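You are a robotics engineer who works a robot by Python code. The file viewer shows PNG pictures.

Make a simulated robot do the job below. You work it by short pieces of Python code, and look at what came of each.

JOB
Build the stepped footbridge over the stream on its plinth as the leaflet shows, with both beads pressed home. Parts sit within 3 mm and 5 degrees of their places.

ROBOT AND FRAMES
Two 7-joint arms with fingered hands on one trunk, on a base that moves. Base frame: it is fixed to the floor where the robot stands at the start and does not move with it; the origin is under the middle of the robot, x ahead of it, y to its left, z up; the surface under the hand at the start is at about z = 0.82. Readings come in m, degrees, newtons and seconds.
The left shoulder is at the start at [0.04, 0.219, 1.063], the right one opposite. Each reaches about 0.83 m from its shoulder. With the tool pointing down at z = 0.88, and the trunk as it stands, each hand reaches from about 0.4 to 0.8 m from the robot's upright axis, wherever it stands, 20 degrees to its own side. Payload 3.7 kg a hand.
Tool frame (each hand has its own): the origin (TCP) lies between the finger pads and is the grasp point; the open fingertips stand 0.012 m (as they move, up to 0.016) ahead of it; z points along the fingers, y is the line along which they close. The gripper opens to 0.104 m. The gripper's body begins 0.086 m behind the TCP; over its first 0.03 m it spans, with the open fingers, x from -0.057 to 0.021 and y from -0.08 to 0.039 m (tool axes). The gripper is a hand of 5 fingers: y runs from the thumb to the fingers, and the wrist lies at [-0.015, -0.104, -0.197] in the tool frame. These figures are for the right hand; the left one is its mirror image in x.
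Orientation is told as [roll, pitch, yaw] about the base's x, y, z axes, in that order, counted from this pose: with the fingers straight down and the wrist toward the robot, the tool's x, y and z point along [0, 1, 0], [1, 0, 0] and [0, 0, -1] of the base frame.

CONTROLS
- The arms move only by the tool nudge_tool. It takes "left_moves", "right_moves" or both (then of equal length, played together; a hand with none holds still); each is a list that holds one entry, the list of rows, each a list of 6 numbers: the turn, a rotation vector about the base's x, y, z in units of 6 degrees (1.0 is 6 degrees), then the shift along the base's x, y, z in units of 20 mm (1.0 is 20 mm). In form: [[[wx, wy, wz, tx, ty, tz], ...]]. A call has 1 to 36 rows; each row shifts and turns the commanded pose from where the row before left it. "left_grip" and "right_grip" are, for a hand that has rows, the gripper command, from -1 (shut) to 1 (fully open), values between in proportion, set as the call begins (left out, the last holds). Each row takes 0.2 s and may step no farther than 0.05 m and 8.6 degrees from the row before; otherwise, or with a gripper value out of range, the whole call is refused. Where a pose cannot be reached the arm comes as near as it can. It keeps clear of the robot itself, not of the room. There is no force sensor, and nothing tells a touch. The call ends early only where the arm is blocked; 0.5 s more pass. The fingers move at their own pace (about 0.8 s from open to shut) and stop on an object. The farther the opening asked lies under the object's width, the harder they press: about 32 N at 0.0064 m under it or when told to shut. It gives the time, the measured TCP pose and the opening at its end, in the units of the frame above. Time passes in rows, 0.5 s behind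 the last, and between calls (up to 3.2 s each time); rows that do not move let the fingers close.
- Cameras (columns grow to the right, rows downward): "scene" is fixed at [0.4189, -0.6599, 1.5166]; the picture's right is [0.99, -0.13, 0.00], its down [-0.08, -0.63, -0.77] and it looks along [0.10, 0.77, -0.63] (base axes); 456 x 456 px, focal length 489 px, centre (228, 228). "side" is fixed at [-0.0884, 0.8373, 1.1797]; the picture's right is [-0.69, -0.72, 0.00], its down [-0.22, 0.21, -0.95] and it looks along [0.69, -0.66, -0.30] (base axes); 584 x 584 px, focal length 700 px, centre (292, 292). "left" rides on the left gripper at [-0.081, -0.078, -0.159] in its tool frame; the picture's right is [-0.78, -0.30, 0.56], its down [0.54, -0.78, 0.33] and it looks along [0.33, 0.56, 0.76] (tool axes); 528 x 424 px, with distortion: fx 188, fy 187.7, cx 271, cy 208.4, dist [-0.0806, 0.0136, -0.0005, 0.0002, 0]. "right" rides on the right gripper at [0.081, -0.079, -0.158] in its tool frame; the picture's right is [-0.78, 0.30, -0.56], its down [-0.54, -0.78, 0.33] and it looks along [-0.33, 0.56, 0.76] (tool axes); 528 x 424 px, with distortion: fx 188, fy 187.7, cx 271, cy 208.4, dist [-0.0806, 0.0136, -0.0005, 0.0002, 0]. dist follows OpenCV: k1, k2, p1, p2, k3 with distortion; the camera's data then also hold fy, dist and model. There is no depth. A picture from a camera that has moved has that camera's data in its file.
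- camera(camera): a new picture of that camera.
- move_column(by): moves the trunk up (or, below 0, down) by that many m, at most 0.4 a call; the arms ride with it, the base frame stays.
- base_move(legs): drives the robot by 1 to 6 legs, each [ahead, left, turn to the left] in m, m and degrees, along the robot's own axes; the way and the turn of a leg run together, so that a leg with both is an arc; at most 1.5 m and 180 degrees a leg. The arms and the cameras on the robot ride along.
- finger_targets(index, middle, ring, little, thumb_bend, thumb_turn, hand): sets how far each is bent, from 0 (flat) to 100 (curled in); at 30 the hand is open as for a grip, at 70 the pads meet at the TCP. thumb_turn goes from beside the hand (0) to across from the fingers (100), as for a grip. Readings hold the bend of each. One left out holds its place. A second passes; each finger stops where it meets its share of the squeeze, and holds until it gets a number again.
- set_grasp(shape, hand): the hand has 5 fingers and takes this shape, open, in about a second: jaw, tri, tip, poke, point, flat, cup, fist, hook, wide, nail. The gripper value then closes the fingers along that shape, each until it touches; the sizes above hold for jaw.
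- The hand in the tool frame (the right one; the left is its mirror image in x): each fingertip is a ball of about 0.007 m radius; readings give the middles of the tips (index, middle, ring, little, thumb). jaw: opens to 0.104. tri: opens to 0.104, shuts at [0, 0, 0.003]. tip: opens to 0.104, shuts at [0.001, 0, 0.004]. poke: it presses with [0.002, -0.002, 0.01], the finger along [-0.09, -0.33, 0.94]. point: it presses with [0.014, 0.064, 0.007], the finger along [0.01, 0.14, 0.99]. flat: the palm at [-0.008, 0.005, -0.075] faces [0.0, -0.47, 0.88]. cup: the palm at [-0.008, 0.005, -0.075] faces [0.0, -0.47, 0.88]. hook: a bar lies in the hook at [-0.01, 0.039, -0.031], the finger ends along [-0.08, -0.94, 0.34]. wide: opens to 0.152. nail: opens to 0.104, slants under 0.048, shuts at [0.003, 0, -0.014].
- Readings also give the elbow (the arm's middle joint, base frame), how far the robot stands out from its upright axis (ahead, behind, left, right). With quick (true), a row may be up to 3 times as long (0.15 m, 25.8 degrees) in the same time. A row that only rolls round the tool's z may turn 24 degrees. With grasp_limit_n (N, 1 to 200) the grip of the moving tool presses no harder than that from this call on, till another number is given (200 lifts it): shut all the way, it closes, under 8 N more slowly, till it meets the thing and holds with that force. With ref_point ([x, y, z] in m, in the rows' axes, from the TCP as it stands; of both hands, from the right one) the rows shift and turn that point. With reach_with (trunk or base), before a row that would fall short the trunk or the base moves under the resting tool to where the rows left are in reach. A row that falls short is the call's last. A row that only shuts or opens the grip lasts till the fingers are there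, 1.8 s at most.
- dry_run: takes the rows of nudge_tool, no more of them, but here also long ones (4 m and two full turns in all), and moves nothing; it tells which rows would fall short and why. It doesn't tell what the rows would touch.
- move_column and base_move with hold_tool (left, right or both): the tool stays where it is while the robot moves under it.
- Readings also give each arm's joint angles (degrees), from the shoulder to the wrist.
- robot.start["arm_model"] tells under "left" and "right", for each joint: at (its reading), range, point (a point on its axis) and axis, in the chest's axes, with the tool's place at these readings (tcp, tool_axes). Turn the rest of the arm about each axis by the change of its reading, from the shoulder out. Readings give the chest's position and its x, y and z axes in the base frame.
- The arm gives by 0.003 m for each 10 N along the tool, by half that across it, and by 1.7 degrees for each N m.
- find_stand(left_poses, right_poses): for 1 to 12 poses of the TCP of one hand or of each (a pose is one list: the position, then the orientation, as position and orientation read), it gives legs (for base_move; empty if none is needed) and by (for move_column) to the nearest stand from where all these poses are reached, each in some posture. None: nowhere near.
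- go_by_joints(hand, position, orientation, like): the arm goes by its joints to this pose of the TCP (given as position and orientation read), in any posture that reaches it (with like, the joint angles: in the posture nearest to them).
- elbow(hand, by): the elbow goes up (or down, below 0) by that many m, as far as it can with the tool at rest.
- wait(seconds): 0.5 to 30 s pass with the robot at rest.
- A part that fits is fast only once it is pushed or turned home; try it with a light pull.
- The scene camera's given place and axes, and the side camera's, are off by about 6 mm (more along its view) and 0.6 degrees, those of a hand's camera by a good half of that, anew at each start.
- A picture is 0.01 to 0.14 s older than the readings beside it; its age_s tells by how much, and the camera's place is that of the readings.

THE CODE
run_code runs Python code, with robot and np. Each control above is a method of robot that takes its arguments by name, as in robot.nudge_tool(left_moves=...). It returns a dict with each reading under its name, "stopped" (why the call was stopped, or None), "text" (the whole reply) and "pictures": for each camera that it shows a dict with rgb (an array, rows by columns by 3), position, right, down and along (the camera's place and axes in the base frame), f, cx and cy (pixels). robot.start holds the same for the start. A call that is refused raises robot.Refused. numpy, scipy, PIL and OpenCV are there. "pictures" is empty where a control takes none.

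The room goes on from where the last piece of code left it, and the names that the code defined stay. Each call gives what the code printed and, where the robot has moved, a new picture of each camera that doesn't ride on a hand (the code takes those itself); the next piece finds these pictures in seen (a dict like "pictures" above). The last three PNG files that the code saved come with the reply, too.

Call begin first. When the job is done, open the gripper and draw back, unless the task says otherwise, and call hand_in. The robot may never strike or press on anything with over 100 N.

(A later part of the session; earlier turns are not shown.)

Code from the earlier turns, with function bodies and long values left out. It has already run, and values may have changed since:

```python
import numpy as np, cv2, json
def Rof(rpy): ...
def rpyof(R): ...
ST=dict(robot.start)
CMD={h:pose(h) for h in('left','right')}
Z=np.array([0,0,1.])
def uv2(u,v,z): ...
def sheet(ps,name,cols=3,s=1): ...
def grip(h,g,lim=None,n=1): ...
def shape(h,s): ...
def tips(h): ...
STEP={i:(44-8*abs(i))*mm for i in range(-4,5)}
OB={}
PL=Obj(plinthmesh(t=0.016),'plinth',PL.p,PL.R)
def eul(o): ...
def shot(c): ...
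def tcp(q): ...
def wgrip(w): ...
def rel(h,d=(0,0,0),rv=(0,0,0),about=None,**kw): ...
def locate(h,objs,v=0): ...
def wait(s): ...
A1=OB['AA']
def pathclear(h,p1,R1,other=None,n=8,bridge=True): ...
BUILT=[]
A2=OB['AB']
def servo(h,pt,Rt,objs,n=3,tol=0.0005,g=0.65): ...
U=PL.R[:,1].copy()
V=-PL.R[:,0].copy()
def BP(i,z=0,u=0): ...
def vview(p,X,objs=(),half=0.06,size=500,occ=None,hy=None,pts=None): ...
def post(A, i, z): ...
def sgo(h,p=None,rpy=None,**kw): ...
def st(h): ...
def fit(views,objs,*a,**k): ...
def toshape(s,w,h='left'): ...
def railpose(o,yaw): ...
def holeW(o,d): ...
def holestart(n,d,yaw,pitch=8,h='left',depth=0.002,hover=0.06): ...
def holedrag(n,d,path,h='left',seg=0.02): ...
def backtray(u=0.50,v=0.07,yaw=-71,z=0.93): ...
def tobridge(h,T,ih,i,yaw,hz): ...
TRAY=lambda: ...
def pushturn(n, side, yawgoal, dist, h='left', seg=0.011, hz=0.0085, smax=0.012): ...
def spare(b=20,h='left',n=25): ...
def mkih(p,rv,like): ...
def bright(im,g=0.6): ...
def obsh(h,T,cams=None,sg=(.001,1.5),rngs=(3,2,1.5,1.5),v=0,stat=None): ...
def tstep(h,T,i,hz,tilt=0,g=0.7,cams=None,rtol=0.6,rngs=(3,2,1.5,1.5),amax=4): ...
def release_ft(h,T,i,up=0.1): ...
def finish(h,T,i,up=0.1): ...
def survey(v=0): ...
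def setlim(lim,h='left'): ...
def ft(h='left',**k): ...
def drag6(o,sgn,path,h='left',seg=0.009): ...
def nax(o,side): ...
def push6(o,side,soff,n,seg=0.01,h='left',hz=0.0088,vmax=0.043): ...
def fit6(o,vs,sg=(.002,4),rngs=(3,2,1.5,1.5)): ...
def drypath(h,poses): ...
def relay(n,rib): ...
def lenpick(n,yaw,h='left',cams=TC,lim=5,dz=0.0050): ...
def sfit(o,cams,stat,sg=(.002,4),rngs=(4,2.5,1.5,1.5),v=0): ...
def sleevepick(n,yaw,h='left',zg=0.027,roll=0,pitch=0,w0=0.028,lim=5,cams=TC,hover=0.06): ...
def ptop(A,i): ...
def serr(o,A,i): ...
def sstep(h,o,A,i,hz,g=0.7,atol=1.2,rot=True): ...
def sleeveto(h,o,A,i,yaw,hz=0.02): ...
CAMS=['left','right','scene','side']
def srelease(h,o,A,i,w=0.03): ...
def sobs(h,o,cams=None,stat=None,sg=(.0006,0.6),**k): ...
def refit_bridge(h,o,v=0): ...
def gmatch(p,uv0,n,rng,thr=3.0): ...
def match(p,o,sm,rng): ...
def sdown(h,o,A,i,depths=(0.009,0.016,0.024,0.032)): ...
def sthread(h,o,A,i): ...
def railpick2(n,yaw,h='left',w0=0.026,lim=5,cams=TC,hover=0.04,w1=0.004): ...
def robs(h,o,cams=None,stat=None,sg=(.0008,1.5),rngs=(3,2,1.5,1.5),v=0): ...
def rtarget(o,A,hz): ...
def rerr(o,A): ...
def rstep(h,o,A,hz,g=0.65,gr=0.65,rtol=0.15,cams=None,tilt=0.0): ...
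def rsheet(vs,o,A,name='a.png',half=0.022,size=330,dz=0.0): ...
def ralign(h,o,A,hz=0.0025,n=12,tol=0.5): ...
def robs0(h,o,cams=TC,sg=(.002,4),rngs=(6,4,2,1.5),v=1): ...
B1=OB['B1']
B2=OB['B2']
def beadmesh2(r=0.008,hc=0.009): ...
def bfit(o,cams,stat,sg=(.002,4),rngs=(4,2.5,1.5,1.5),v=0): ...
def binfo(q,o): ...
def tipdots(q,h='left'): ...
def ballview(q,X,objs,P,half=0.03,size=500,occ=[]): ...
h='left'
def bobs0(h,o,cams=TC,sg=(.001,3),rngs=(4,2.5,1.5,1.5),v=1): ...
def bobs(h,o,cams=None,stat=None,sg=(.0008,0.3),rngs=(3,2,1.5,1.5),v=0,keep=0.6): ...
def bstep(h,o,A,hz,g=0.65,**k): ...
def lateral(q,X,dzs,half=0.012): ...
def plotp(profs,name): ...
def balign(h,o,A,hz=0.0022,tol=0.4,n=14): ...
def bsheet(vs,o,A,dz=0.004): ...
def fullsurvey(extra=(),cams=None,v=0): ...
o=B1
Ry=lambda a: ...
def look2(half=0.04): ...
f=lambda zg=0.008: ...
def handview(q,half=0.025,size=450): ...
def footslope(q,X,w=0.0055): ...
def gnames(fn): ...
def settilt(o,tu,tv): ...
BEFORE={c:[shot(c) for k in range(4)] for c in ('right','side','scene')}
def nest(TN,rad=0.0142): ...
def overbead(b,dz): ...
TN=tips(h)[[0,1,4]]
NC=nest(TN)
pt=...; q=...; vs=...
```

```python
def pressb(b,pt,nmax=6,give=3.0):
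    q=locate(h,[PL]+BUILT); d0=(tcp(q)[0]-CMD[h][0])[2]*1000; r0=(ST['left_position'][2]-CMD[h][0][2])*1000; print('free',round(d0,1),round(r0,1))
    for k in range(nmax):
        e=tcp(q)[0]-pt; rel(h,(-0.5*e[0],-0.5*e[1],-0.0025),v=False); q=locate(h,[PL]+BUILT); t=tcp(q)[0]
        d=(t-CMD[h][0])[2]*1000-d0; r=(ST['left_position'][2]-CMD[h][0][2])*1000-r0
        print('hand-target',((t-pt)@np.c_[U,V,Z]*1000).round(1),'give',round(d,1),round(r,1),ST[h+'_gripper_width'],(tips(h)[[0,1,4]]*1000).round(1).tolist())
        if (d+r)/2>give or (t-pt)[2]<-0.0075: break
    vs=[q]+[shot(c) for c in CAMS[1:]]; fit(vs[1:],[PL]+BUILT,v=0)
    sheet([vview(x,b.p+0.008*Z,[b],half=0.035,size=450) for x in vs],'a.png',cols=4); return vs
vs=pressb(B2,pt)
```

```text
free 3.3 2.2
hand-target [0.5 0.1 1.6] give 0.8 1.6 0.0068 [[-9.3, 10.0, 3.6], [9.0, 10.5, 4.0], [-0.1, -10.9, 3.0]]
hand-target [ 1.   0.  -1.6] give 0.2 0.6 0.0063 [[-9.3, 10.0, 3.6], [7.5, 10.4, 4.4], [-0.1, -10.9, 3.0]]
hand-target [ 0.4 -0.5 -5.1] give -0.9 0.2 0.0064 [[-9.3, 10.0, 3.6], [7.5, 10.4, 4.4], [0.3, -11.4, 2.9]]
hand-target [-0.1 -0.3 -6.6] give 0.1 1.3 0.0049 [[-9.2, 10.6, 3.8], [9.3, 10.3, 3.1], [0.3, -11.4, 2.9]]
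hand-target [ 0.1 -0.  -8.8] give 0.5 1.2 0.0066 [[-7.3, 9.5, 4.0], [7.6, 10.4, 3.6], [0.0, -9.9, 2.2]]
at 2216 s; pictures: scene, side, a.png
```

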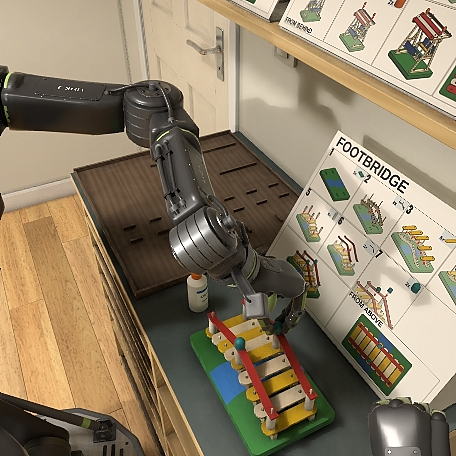

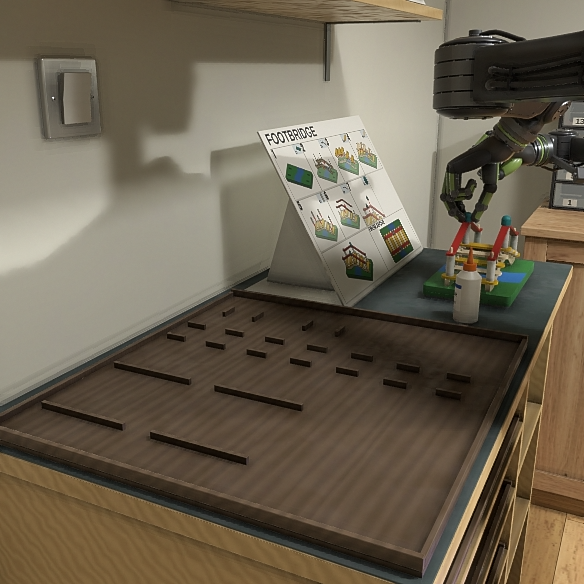

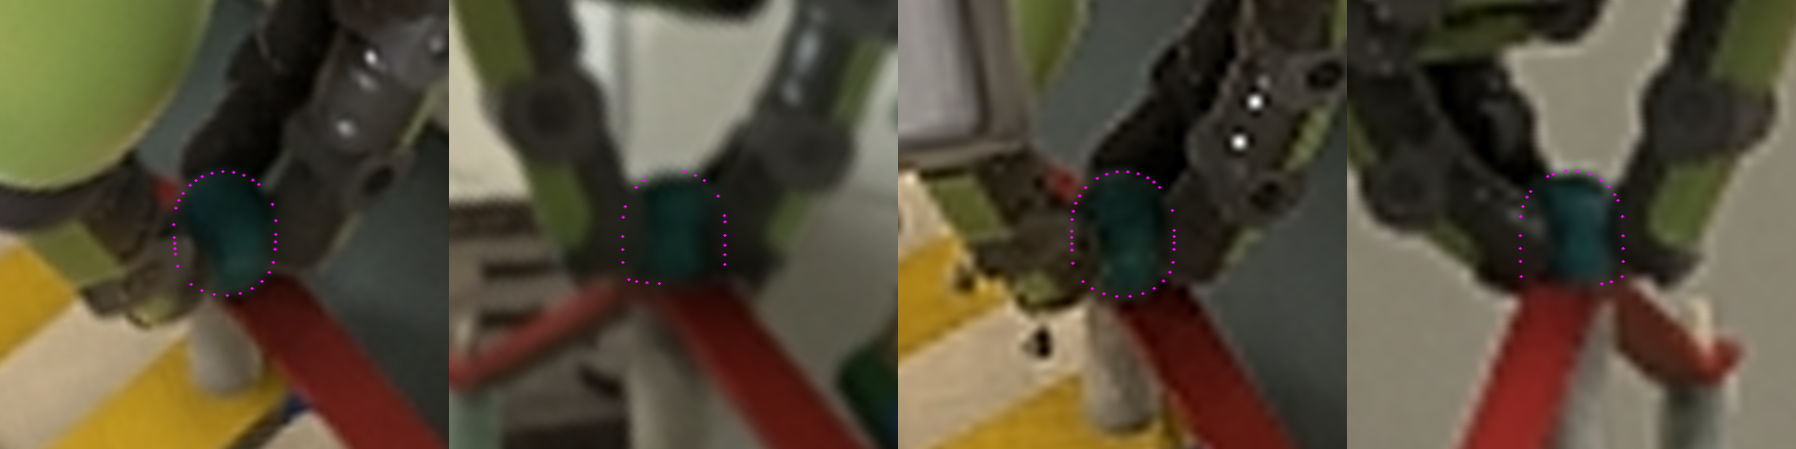

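```python
grip(h,wgrip(0.03),lim=200); wait(0.5); rel(h,(0,0,0.04),step=0.008,v=False)
toshape('tip',0.02,h); grip(h,-1,lim=200); wait(1.0); TN=tips(h)[[0,4]]; print(ST[h+'_gripper_width'],(tips(h)*1000).round(1).tolist())
mid=TN.mean(0); half_=np.linalg.norm(TN[0]-TN[1])/2; dirn=(TN[0]-TN[1])/(2*half_); dn=np.array([0,0,1.])-dirn*dirn[2]; dn/=np.linalg.norm(dn)
NC=mid+dn*np.sqrt(0.0145**2-half_**2); print(NC*1000)
Rt=Rof([0,0,19]); pt=B2.W([0,0,0.0087])-Rt@NC
servo(h,pt+0.014*Z,Rt,[PL]+BUILT,2,0.0008); q=servo(h,pt+0.004*Z,Rt,[PL]+BUILT,6,0.0005,g=0.6)
vs=[q]+[shot(c) for c in CAMS[1:]]; fit(vs[1:],[PL]+BUILT,v=0); t,R=tcp(q)
sheet([ballview(x,B2.p+0.014*Z,[B2],t+TN@R.T,half=0.03,size=450,occ=None) for x in vs],'a.png',cols=4)
```

```text
0.0001 [[-5.1, -14.1, -4.6], [9.0, 0.9, -54.2], [24.6, -4.8, -64.9], [36.3, -5.5, -69.7], [5.8, 10.7, -5.3]]
[ 0.4037 -1.5779  0.2121]
  servo 2 err mm [-0.86  1.11  0.  ] deg [0.06 0.13 0.06] sd [0.06 0.09 0.1 ]
  servo 6 err mm [ 0.17  0.19 -0.13] deg [0.1  0.29 0.05] sd [0.06 0.08 0.1 ]
at 2228 s; pictures: scene, side, a.png
```

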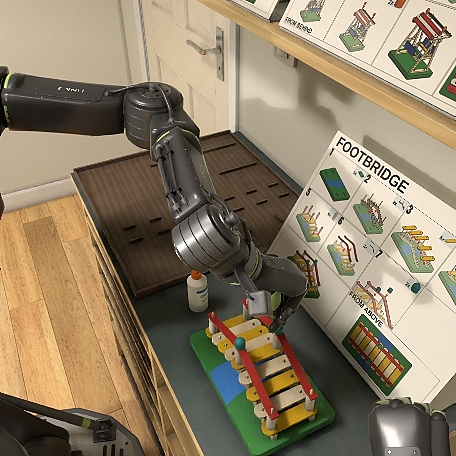

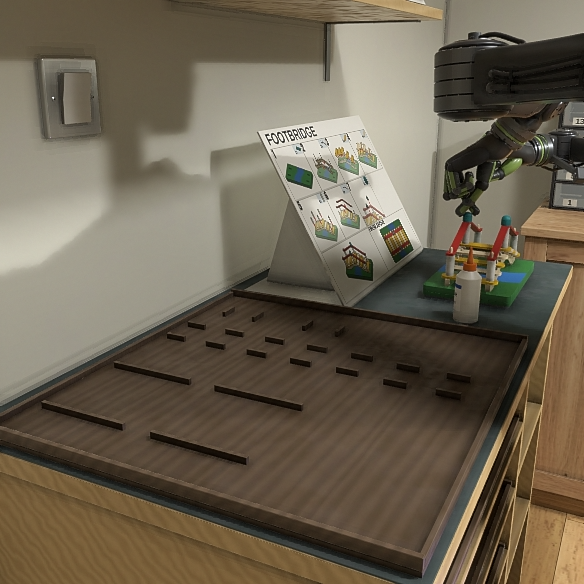

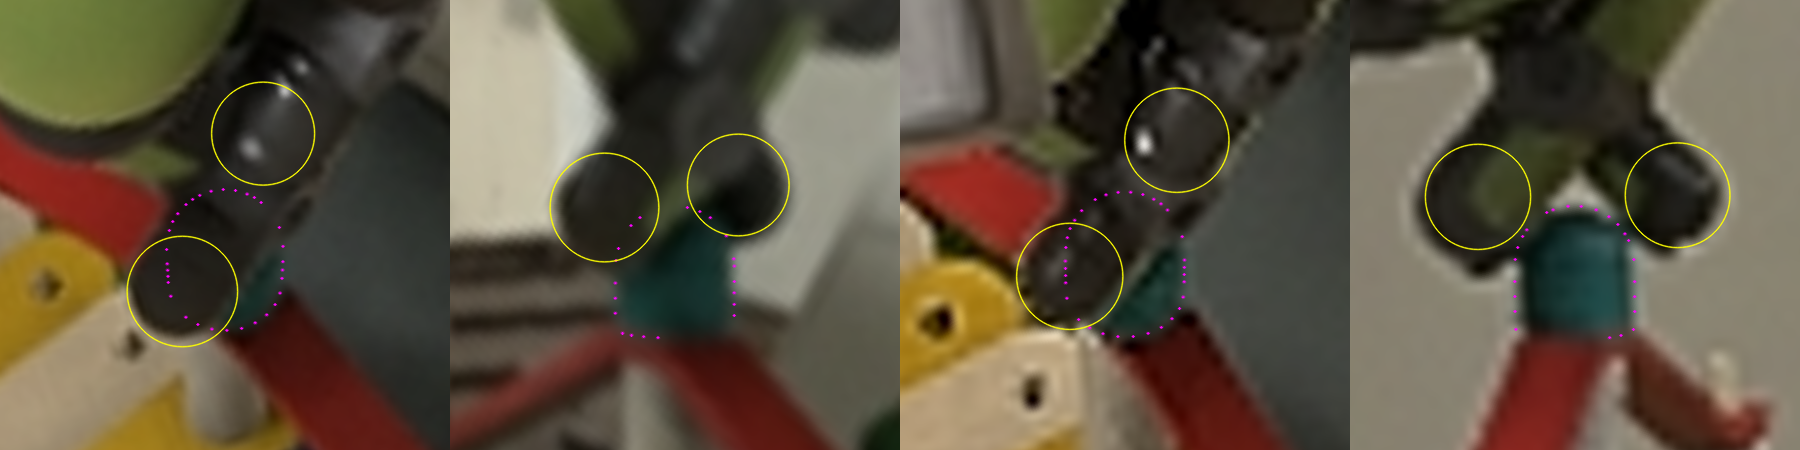

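```python
rel(h,(0,0,0.045),step=0.01,v=False); grip(h,wgrip(0.05),lim=200); wait(0.5)
shape(h,'jaw'); shape(h,'poke'); wait(0.5); TN=tips(h); print(ST[h+'_gripper_width'],(TN*1000).round(1).tolist())
kk=int(np.argmax(TN[:,2])); NC=TN[kk]+np.array([0,0,0.015]); print(kk,NC*1000)
Rt=Rof([0,0,19]); pt=B2.W([0,0,0.0087])-Rt@NC
servo(h,pt+0.016*Z,Rt,[PL]+BUILT,2,0.0008); q=servo(h,pt+0.005*Z,Rt,[PL]+BUILT,6,0.0005,g=0.6)
vs=[q]+[shot(c) for c in CAMS[1:]]; fit(vs[1:],[PL]+BUILT,v=0); t,R=tcp(q)
sheet([ballview(x,B2.p+0.02*Z,[B2],t+TN[[kk]]@R.T,half=0.035,size=450,occ=None) for x in vs],'a.png',cols=4)
```

```text
0.0002 [[-3.3, 1.8, 2.4], [9.5, -2.7, -46.9], [24.6, -7.3, -55.2], [37.7, -8.5, -62.0], [-6.2, -3.3, -41.1]]
0 [-3.3  1.8 17.4]
  servo 2 err mm [-0.45  0.49 -1.28] deg [0.14 0.22 0.02] sd [0.08 0.12 0.13]
  servo 6 err mm [-0.04 -0.35  0.17] deg [0.13 0.23 0.02] sd [0.07 0.11 0.12]
at 2239 s; pictures: scene, side, a.png
```

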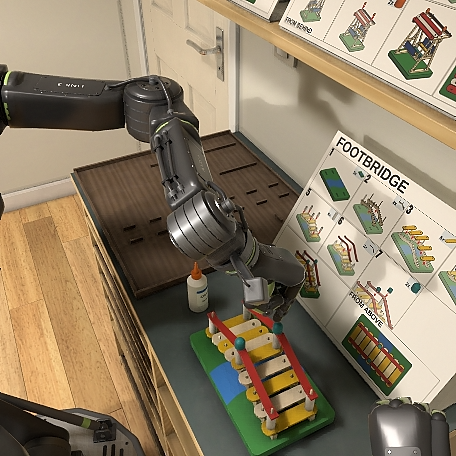

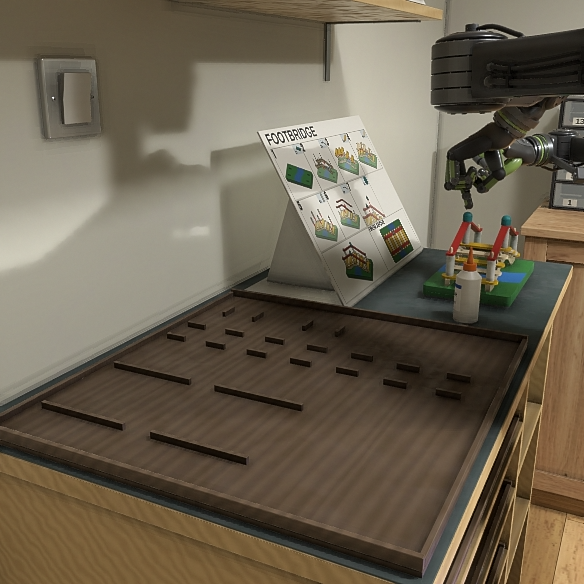

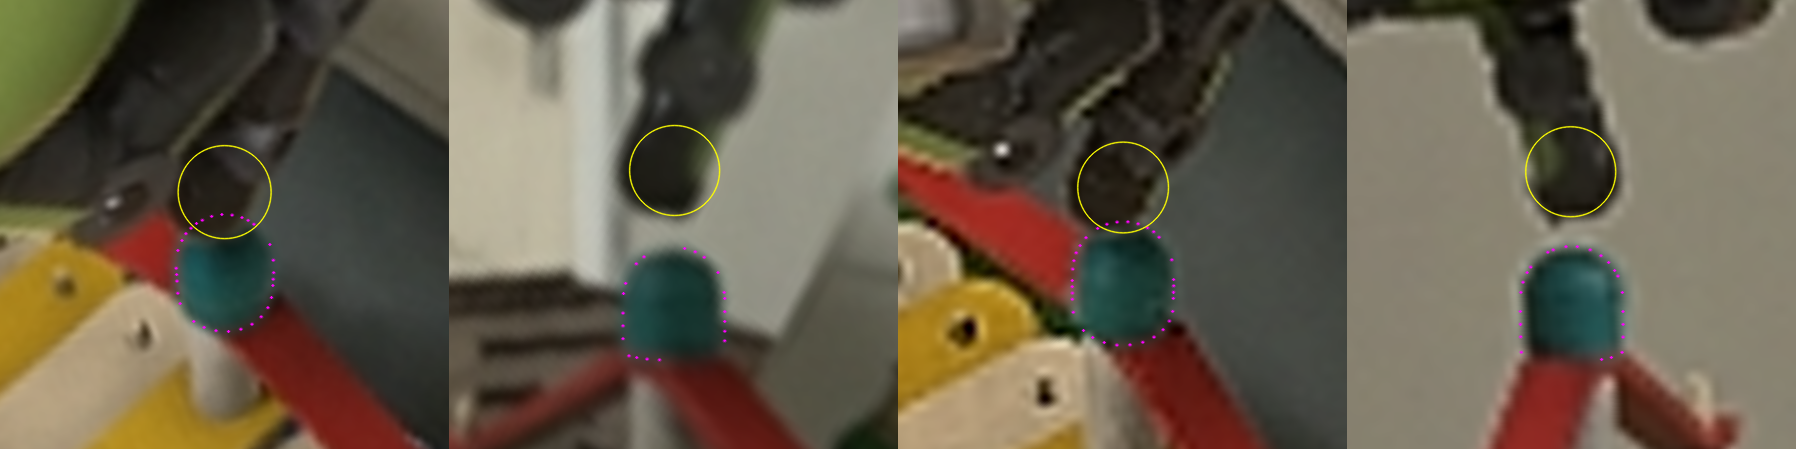

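```python
pt=pt+0.0012*U
def pressb(b,pt,nmax=7,give=2.8):
    q=locate(h,[PL]+BUILT); d0=3.3; r0=3.3
    for k in range(nmax):
        e=tcp(q)[0]-pt; rel(h,(-0.6*e[0],-0.6*e[1],-0.003 if e[2]>0.003 else -0.002),v=False); q=locate(h,[PL]+BUILT); t,R=tcp(q)
        d=(t-CMD[h][0])[2]*1000-d0; r=(ST['left_position'][2]-CMD[h][0][2])*1000-r0; tp=(t+R@tips(h)[0]-b.W([0,0,0.0087]))@np.c_[U,V,Z]*1000
        print('hand-target',((t-pt)@np.c_[U,V,Z]*1000).round(1),'give',round(d,1),round(r,1),'tip',tp.round(1))
        if (d+r)/2>give or (t-pt)[2]<-0.005 or np.hypot(*tp[:2])>4.5: break
    vs=[q]+[shot(c) for c in CAMS[1:]]; fit(vs[1:],[PL]+BUILT,v=0)
    sheet([vview(x,b.p+0.008*Z,[b],half=0.035,size=450) for x in vs],'a.png',cols=4); return vs
vs=pressb(B2,pt)
```

```text
hand-target [-0.3 -0.6  2.9] give 0.1 -1.6 tip [-0.5 -0.2 17.1]
hand-target [-0.1 -0.6  0.8] give -0.1 -0.2 tip [-0.3 -0.2 15. ]
hand-target [-0.  -0.7  0.4] give 1.6 2.4 tip [-0.2 -0.3 14.6]
hand-target [ 1.3 -0.5 -0.6] give 2.6 2.3 tip [-1.4 -0.2 14.4]
hand-target [ 0.6 -0.4 -0.9] give 4.3 4.4 tip [-2.1 -0.1 14.1]
at 2241 s; pictures: scene, side, a.png
```

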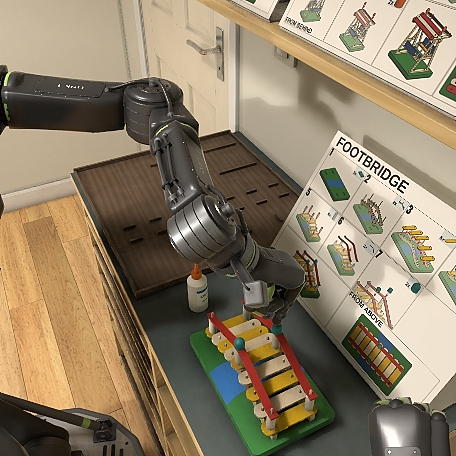

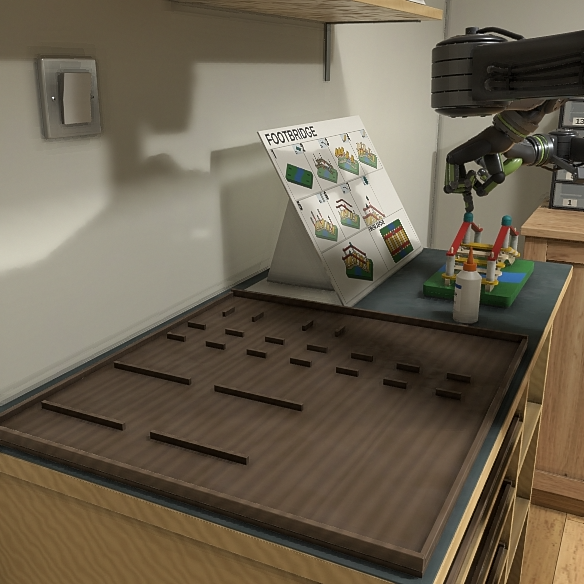

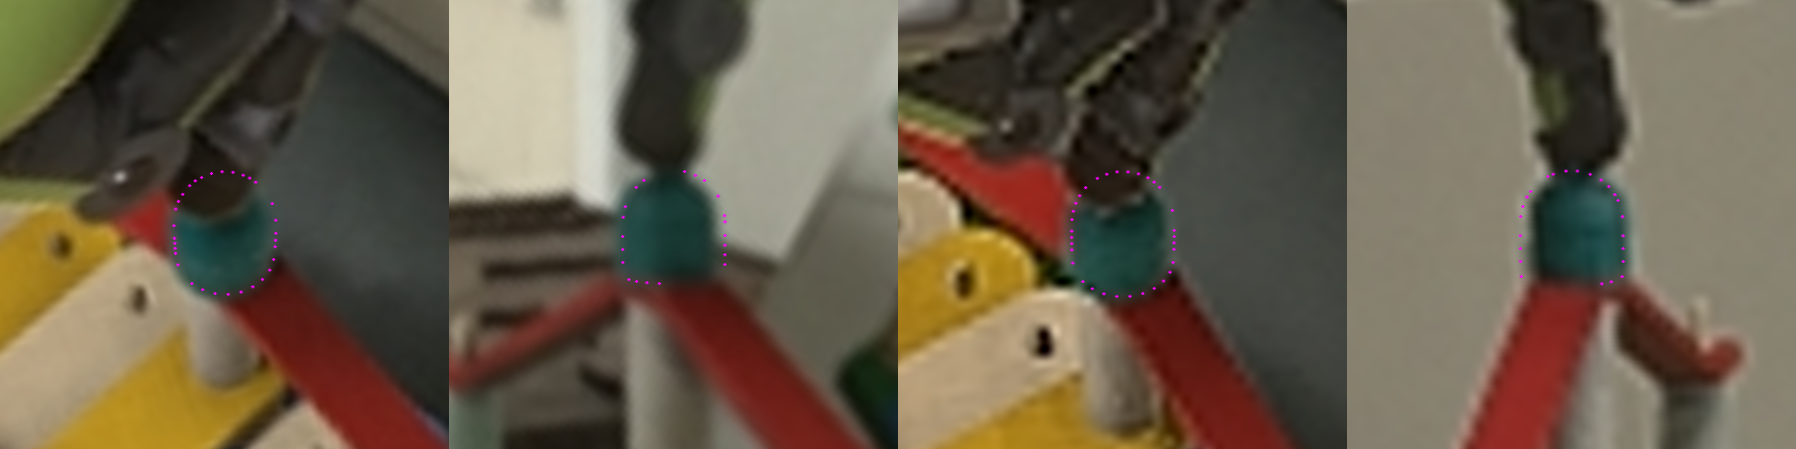

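```python
wait(0.5); rel(h,(0.0004,0,0.008),step=0.004,v=False); rel(h,(0,0,0.022),step=0.011,v=False)
TN=tips(h); NC=TN[0]+np.array([0,0,0.015]); print(NC*1000)
pt=B1.W([0,0,0.0087])-Rt@NC+0.0012*U
sgo(h,np.r_[pt[:2],CMD[h][0][2]],Rt,step=0.02)
servo(h,pt+0.016*Z,Rt,[PL]+BUILT,2,0.0008); q=servo(h,pt+0.005*Z,Rt,[PL]+BUILT,6,0.0005,g=0.6)
vs=[q]+[shot(c) for c in CAMS[1:]]; fit(vs[1:],[PL]+BUILT,v=0); t,R=tcp(q)
sheet([ballview(x,B1.p+0.02*Z,[B1],t+tips(h)[[0]]@R.T,half=0.035,size=450,occ=None) for x in vs],'a.png',cols=4)
```

```text
[-2.4  0.9 18.3]
  servo 2 err mm [ 0.14  0.4  -0.6 ] deg [-0.34 -0.24  0.16] sd [0.13 0.17 0.16]
  servo 6 err mm [ 0.13 -0.05 -0.28] deg [-0.3  -0.28  0.14] sd [0.12 0.17 0.16]
at 2249 s; pictures: scene, side, a.png
```

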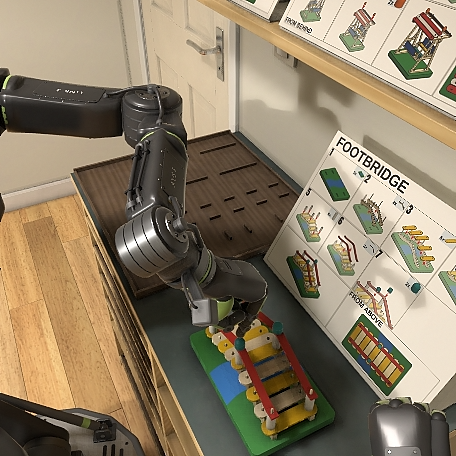

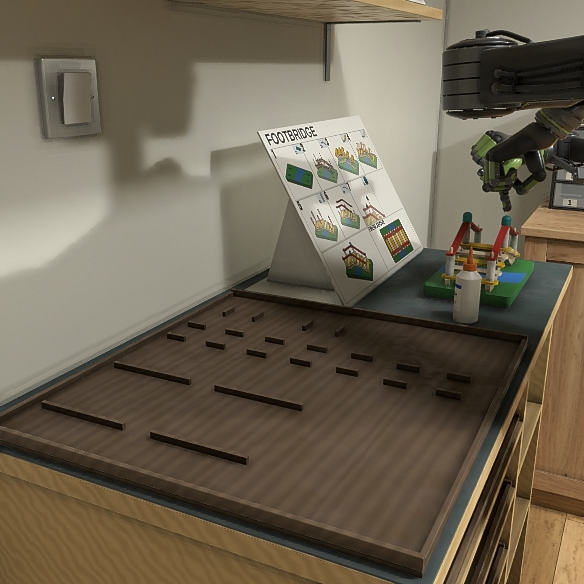

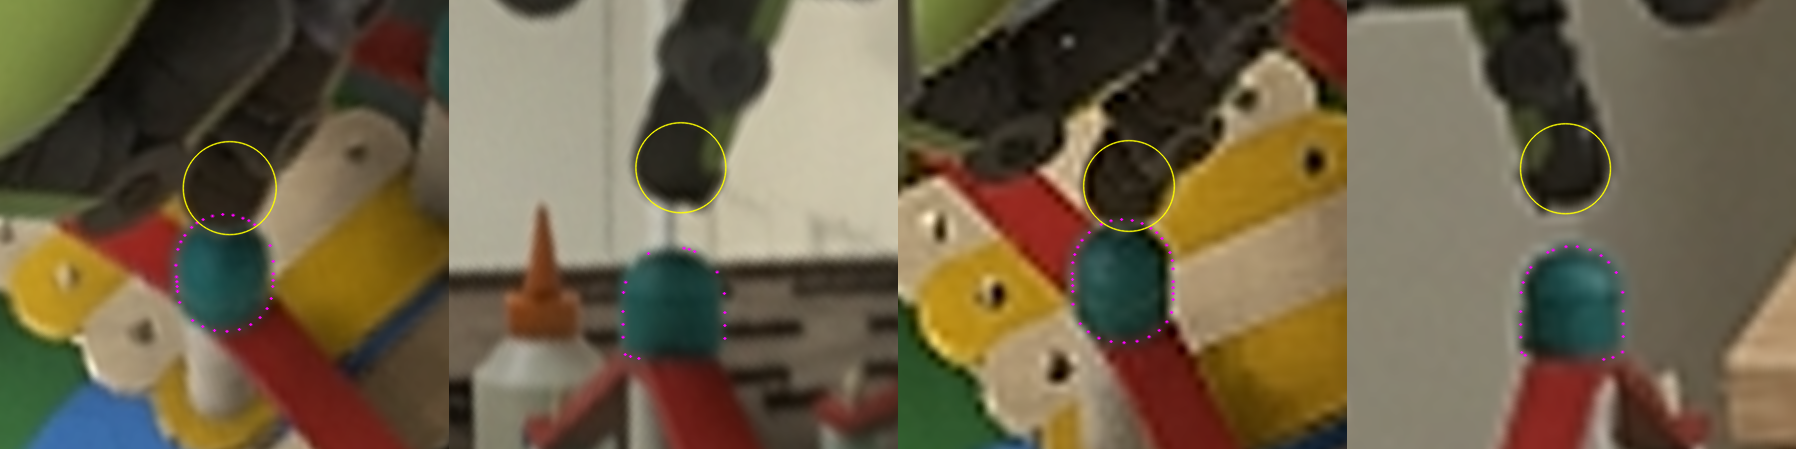

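```python
pt=pt-0.0005*U
vs=pressb(B1,pt)
```

```text
hand-target [-0.4 -0.1  1.7] give -0.6 -1.6 tip [ 0.3 -0.1 16.7]
hand-target [ 0.2 -0.4 -0. ] give -0.4 0.0 tip [ 0.9 -0.3 14.9]
hand-target [-0.1 -0.2 -1.1] give 0.6 1.3 tip [ 0.3 -0.7 14. ]
hand-target [ 1.4 -0.4 -1.4] give 2.3 2.4 tip [ 0.2  0.1 13.7]
hand-target [ 1.  -0.5 -1.7] give 4.0 4.3 tip [-0.2  0.  13.4]
at 2252 s; pictures: scene, side, a.png
```

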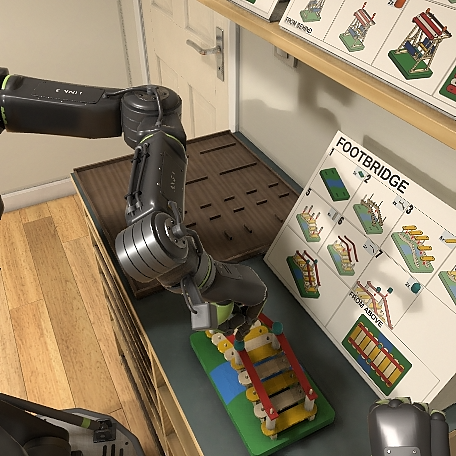

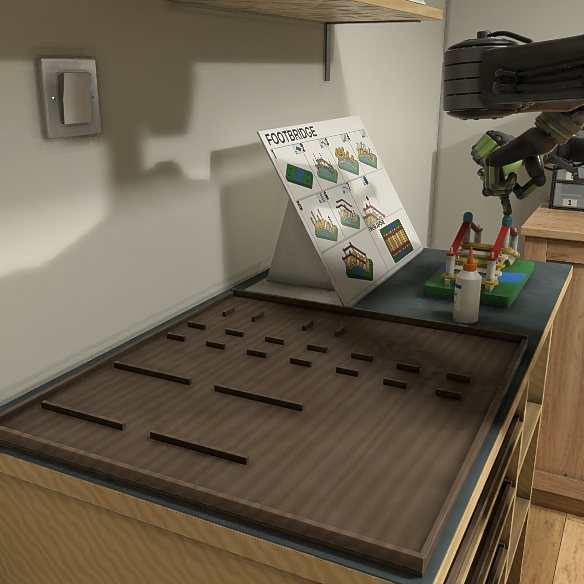

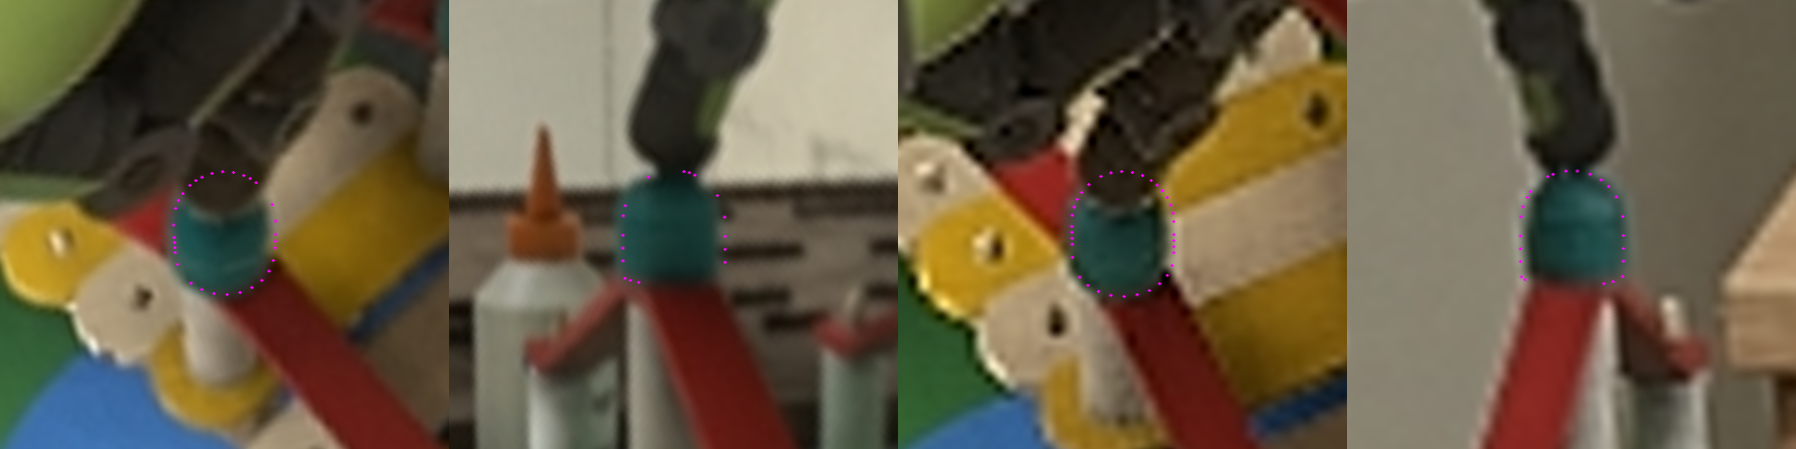

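```python
wait(0.5); rel(h,(0,0,0.008),step=0.004,v=False); rel(h,(0,0,1.0-CMD[h][0][2]),step=0.012,v=False)
shape(h,'jaw'); toshape('tri',0.03,h)
sgo(h,uv2(0.46,-0.25,1.0),(0,0,10)); wait(1)
vs=fullsurvey([B2,B1])
AFTER={c:[shot(c) for k in range(4)] for c in ('right','side','scene')}
ims=[]
for D in (BEFORE,AFTER):
    for c in ('right','side','scene'):
        ims.append(np.mean([vview(q,BP(0,0.092),[],half=0.055,hy=0.03,size=620) for q in D[c]],0))
sheet(ims,'a.png',cols=3)
sheet([vview(q,BP(0,0.04),[],half=0.135,size=640) for q in vs[:3]],'b.png',cols=3)
```

```text
arch [[-32.0, -0.2], [-32.2, -0.2], [-32.4, -0.2]] z -0.23 [ -0.2  -0.  109.3]
arch [[32.3, 0.3], [31.9, 0.3], [30.9, 0.3]] z -0.1 [ -0.7  -0.  109.3]
-4 [[-0.6, -0.0, -0.4], [-0.8, -0.7, -0.3]] | -3 [[-0.2, -0.5, -0.3], [-0.3, -0.3, -0.3]] | -2 [[-0.2, -0.1, -0.4], [-0.2, -0.3, -0.3]] | -1 [[-0.2, 0.3, -0.4], [-0.1, -0.2, -0.4]] | 0 [[-0.2, 0.3, -0.1], [0.0, -1.1, 0.1]] | 1 [[-0.4, -0.1, -0.5], [-0.3, -0.3, -0.2]] | 2 [[-0.2, 0.5, -0.5], [-0.1, -0.5, -0.1]] | 3 [[-0.2, -0.5, -0.0], [-0.2, -0.7, 0.2]] | 4 [[-0.1, 0.5, -0.3], [-0.1, -0.3, -0.1]] | 
S1 [0.4, 0.4, -0.4, -0.2, 0.2] | S2 [-0.3, 1.1, 0.2, 0.1, -0.8] | S3 [0.7, 0.4, 0.4, 0.2, 0.9] | S5 [-0.1, 1.5, 0.4, -0.2, -0.1] | S4 [0.6, 0.1, 1.8, 0.0, -0.8] | S6 [-0.2, 0.8, 1.2, -0.8, -1.5] | 
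rail [[0.6, 0.3, -0.0], [0.8, 0.4, 0.0], [0.9, 0.3, 0.0]]
rail [[-0.0, -0.1, -0.0], [0.0, -0.1, -0.1], [0.3, -0.1, -0.3]]
bead [ 0.54  0.04 -8.31  1.08  0.56] gap over rail 0.27
bead [ 0.19  0.07 -8.23  0.3   0.73] gap over rail 0.52
at 2261 s; pictures: scene, side, a.png, b.png
```

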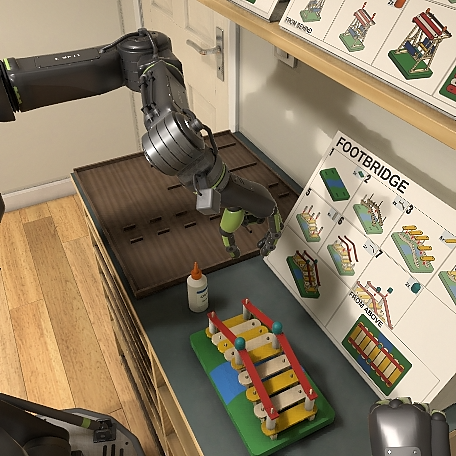

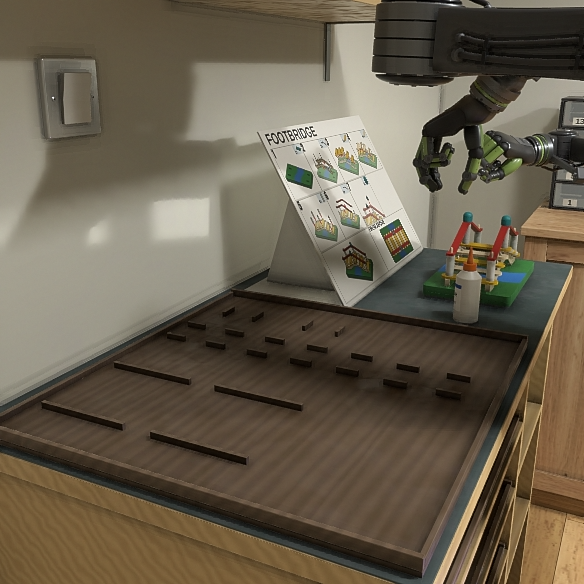

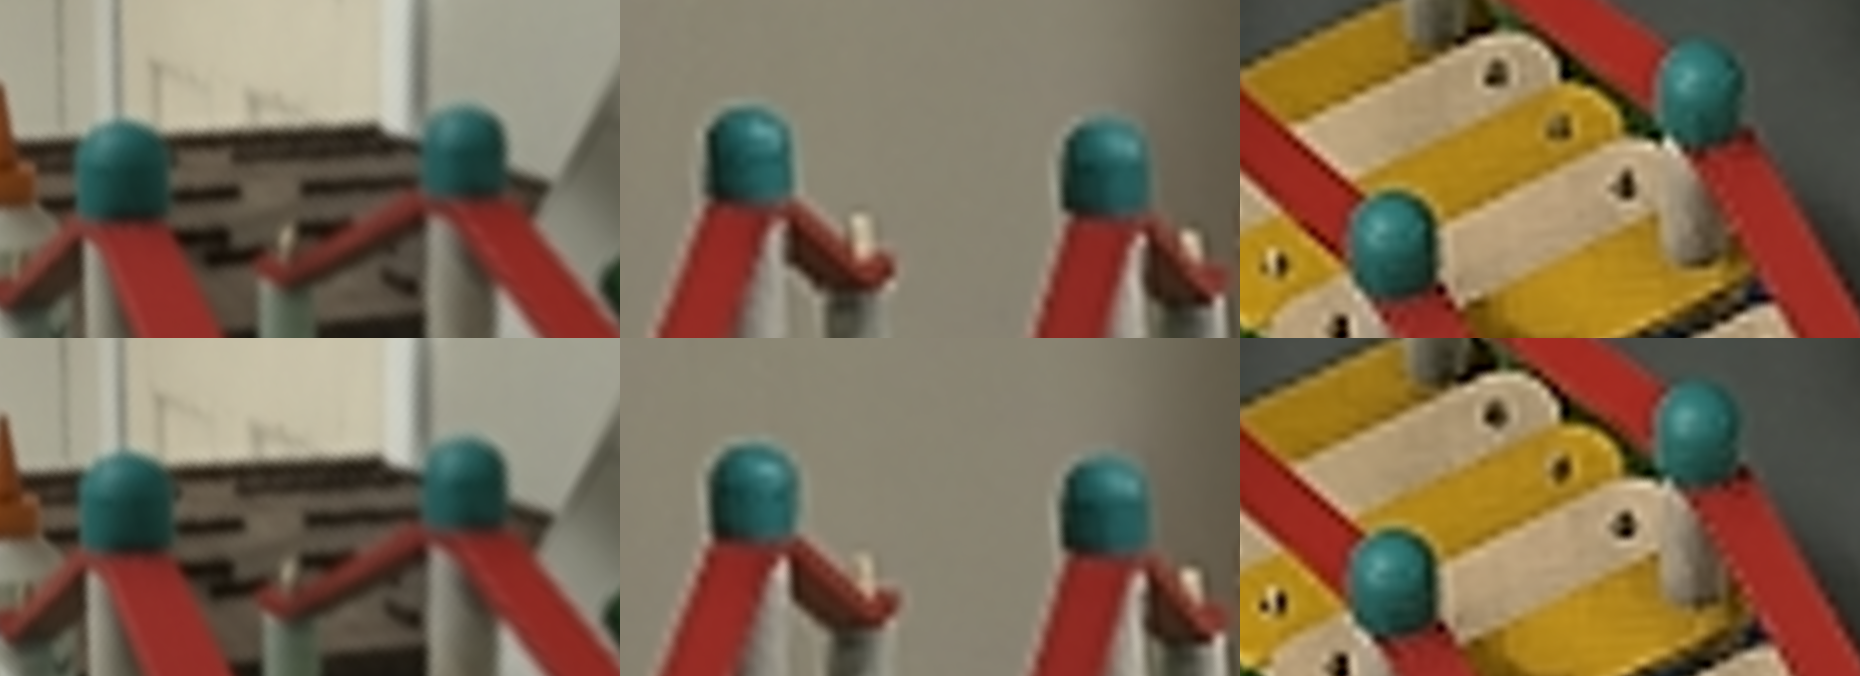

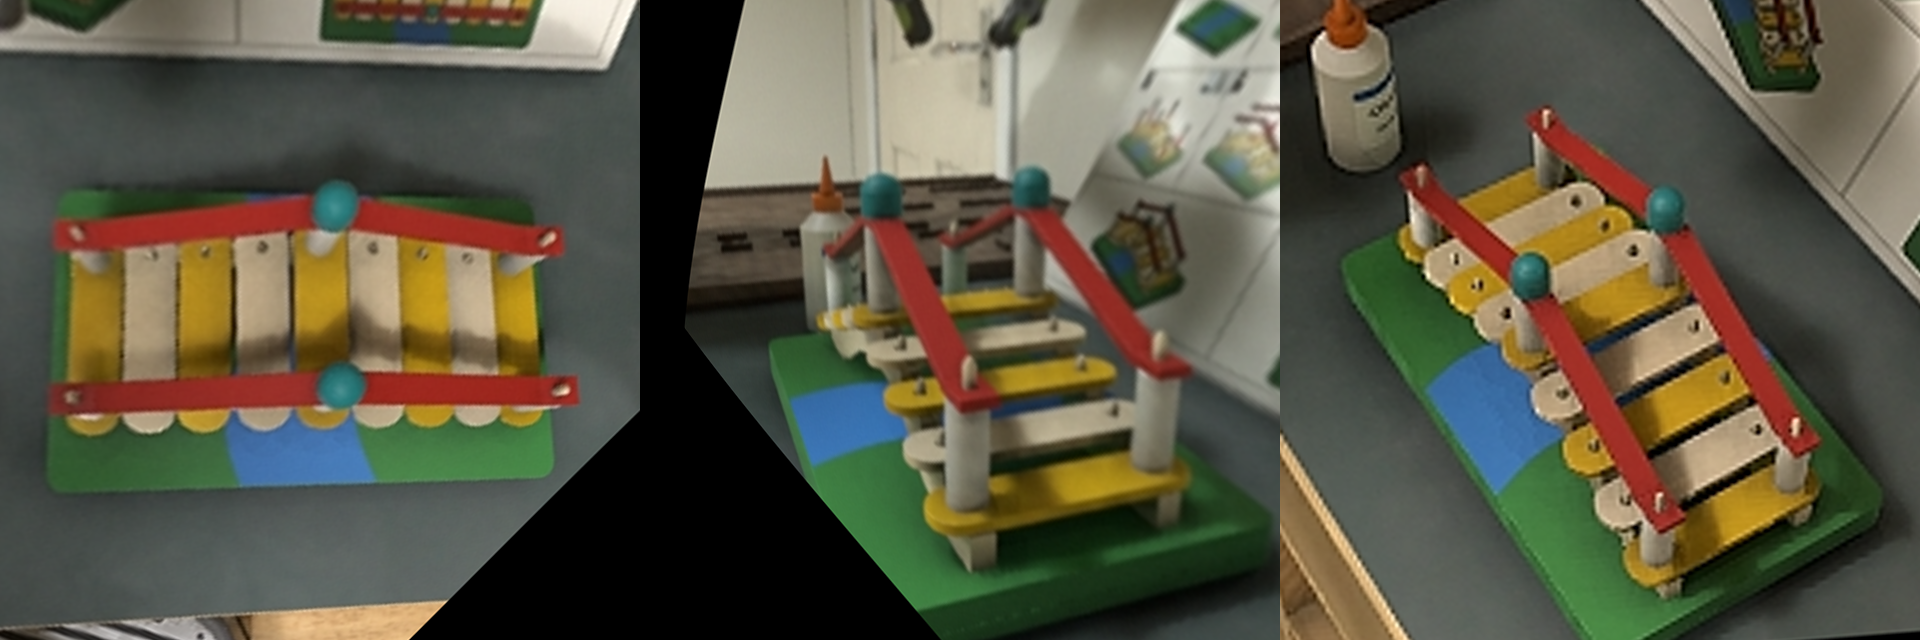

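```python
w=uv2(0.44,0.10,1.0); print(pathclear('left',w,Rof([0,0,-10])))
sgo('left',uv2(0.47,0.0,1.0),(0,0,0)); sgo('left',w,(0,0,-10)); st('left')
shape('left','jaw'); grip('left',1.0,lim=200)
st('right'); p,R=CMD['right']; print(rpyof(R))
for dvec in (-0.10*U-0.08*V+0.04*Z,-0.07*U-0.10*V+0.05*Z,-0.10*V+0.05*Z,-0.06*U-0.05*V+0.05*Z):
    print(dvec.round(3),drypath('right',[(p+dvec,R)]),pathclear('right',p+dvec,R))
```

```text
(np.float64(0.0541998787920806), 'bottle')
left [0.39  0.237 1.003] elbow [0.0466, 0.438, 1.1902] q [90.4, 98.4, -87.8, 137.1, 71.9, -60.0, 33.7] clear (np.float64(0.123), 'tray')
right [ 0.661 -0.37   0.97 ] elbow [0.2938, -0.4989, 1.0476] q [52.7, 35.9, -27.2, 40.3, 129.1, -79.9, -114.8] clear (np.float64(0.122), 'table')
[-34.1277 -43.4333  94.9283]
[-0.068 -0.108  0.04 ] every row is in reach (np.float64(0.08653944273740496), 'bridge')
[-0.033 -0.117  0.05 ] every row is in reach (np.float64(0.08933351916619697), 'bridge')
[ 0.033 -0.094  0.05 ] right hand would fall short: row 1, 2 (row 1: the arm is stretched; short by 0.01 m and 0.0 degrees; no clear posture reaches the last pose from here; it does with the base 0.071 m ahead and -0.071 to the left; it does with the tool turned by [-17.0, -9.0, -23.0] degrees about the base axes; with reach_with the robot looks for a place from which the rows are in reach) (np.float64(0.0893721233254881), 'bridge')
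[-0.04  -0.067  0.05 ] every row is in reach (np.float64(0.08370057709289395), 'bridge')
at 2268 s; pictures: scene, side
```

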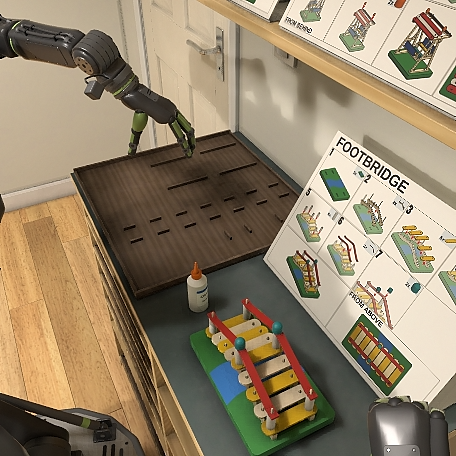

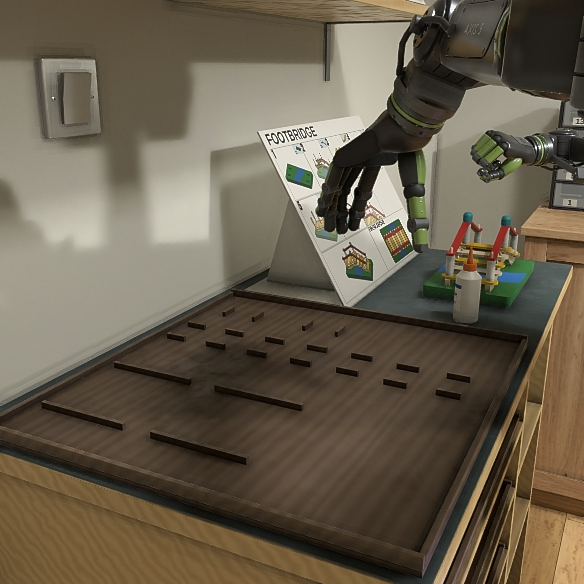

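```python
p,R=CMD['right']; sgo('right',p-0.10*U-0.06*V+0.06*Z,R,step=0.02); st('right')
shape('right','jaw'); grip('right',1.0,lim=200); wait(3)
print(ST['left_gripper_width'],ST['right_gripper_width'])
vs=[shot(c) for c in ('scene','side')]
fit(vs,[PL]+BUILT,v=0)
sheet([vview(vs[0],BP(0,0.04),[],half=0.14,size=800),vview(vs[1],BP(0,0.04),[],half=0.14,size=800)],'a.png',cols=2)
print('plinth',PL.p@U,PL.p@V,eul(PL))
```

```text
right [ 0.587 -0.46   1.032] elbow [0.2268, -0.5657, 1.0604] q [44.1, 52.1, -20.0, 55.5, 136.3, -84.5, -106.4] clear (np.float64(0.188), 'shelf')
0.1015 0.0978
plinth 0.4239286476257762 -0.36211375697595843 [  0.    0.  -70.8]
at 2274 s; pictures: scene, side, a.png
```

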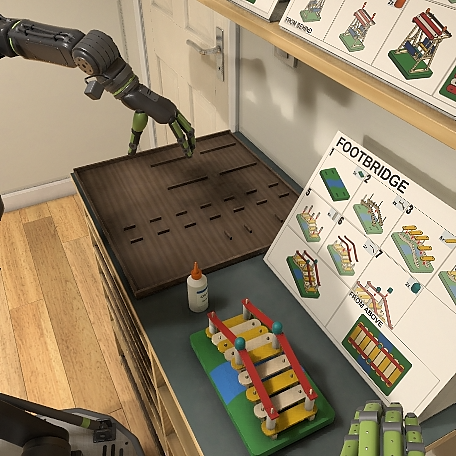

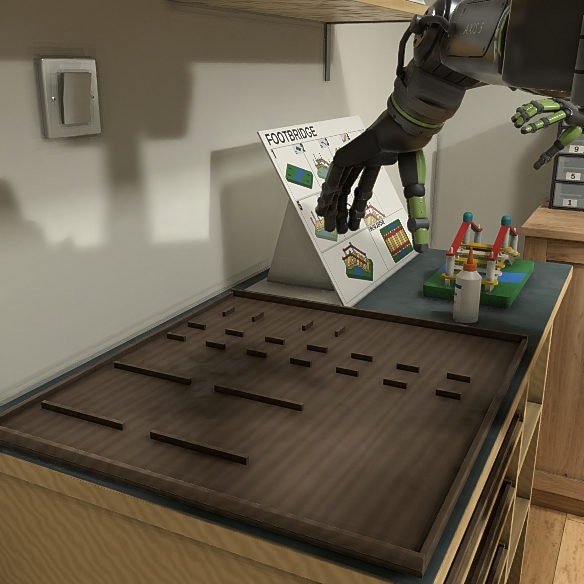

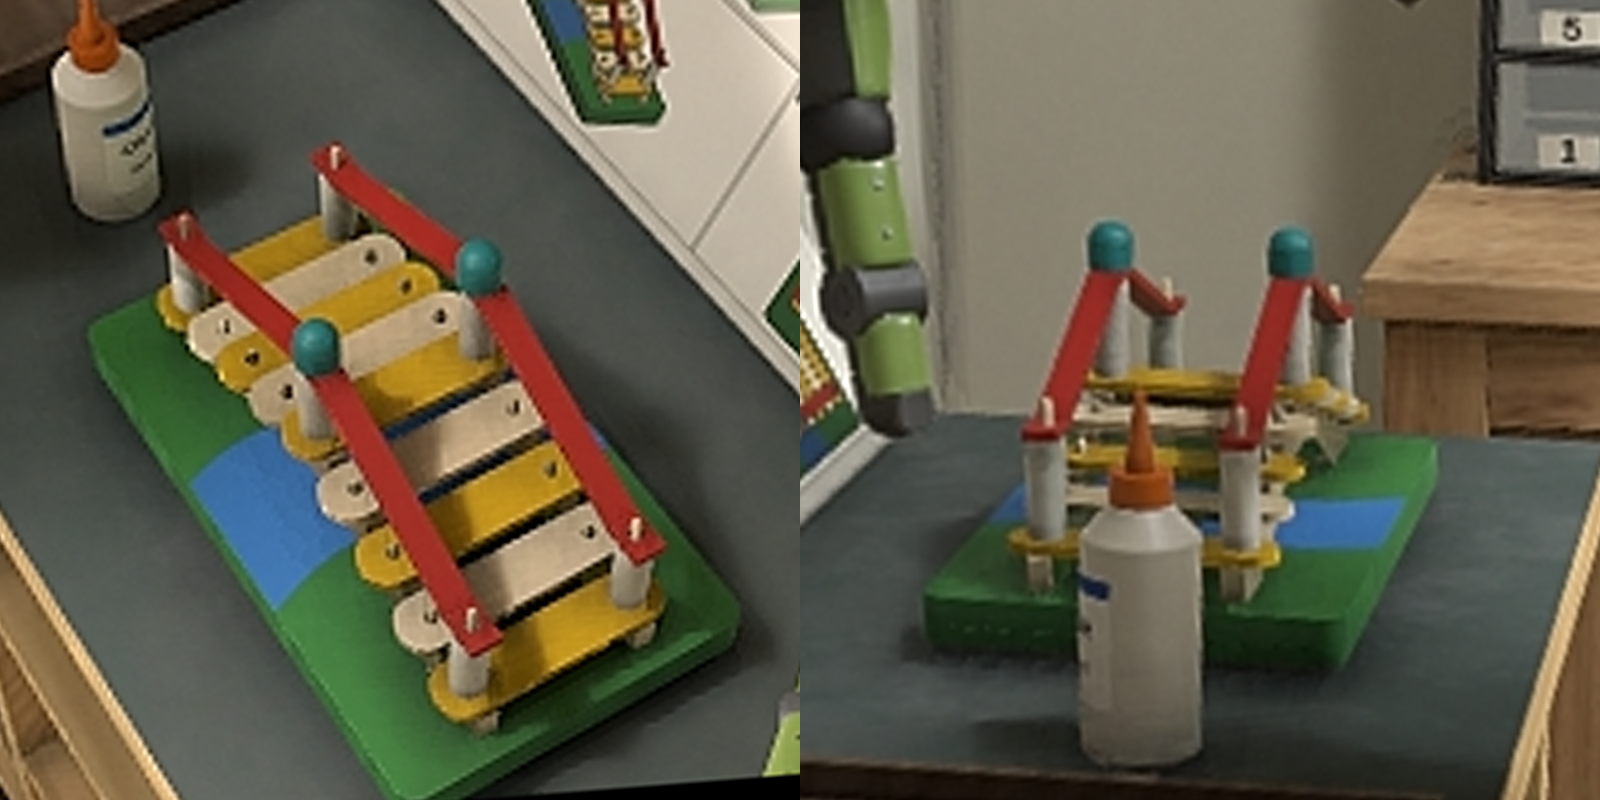

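Request:
hand_in()

```text
Handed in.
```

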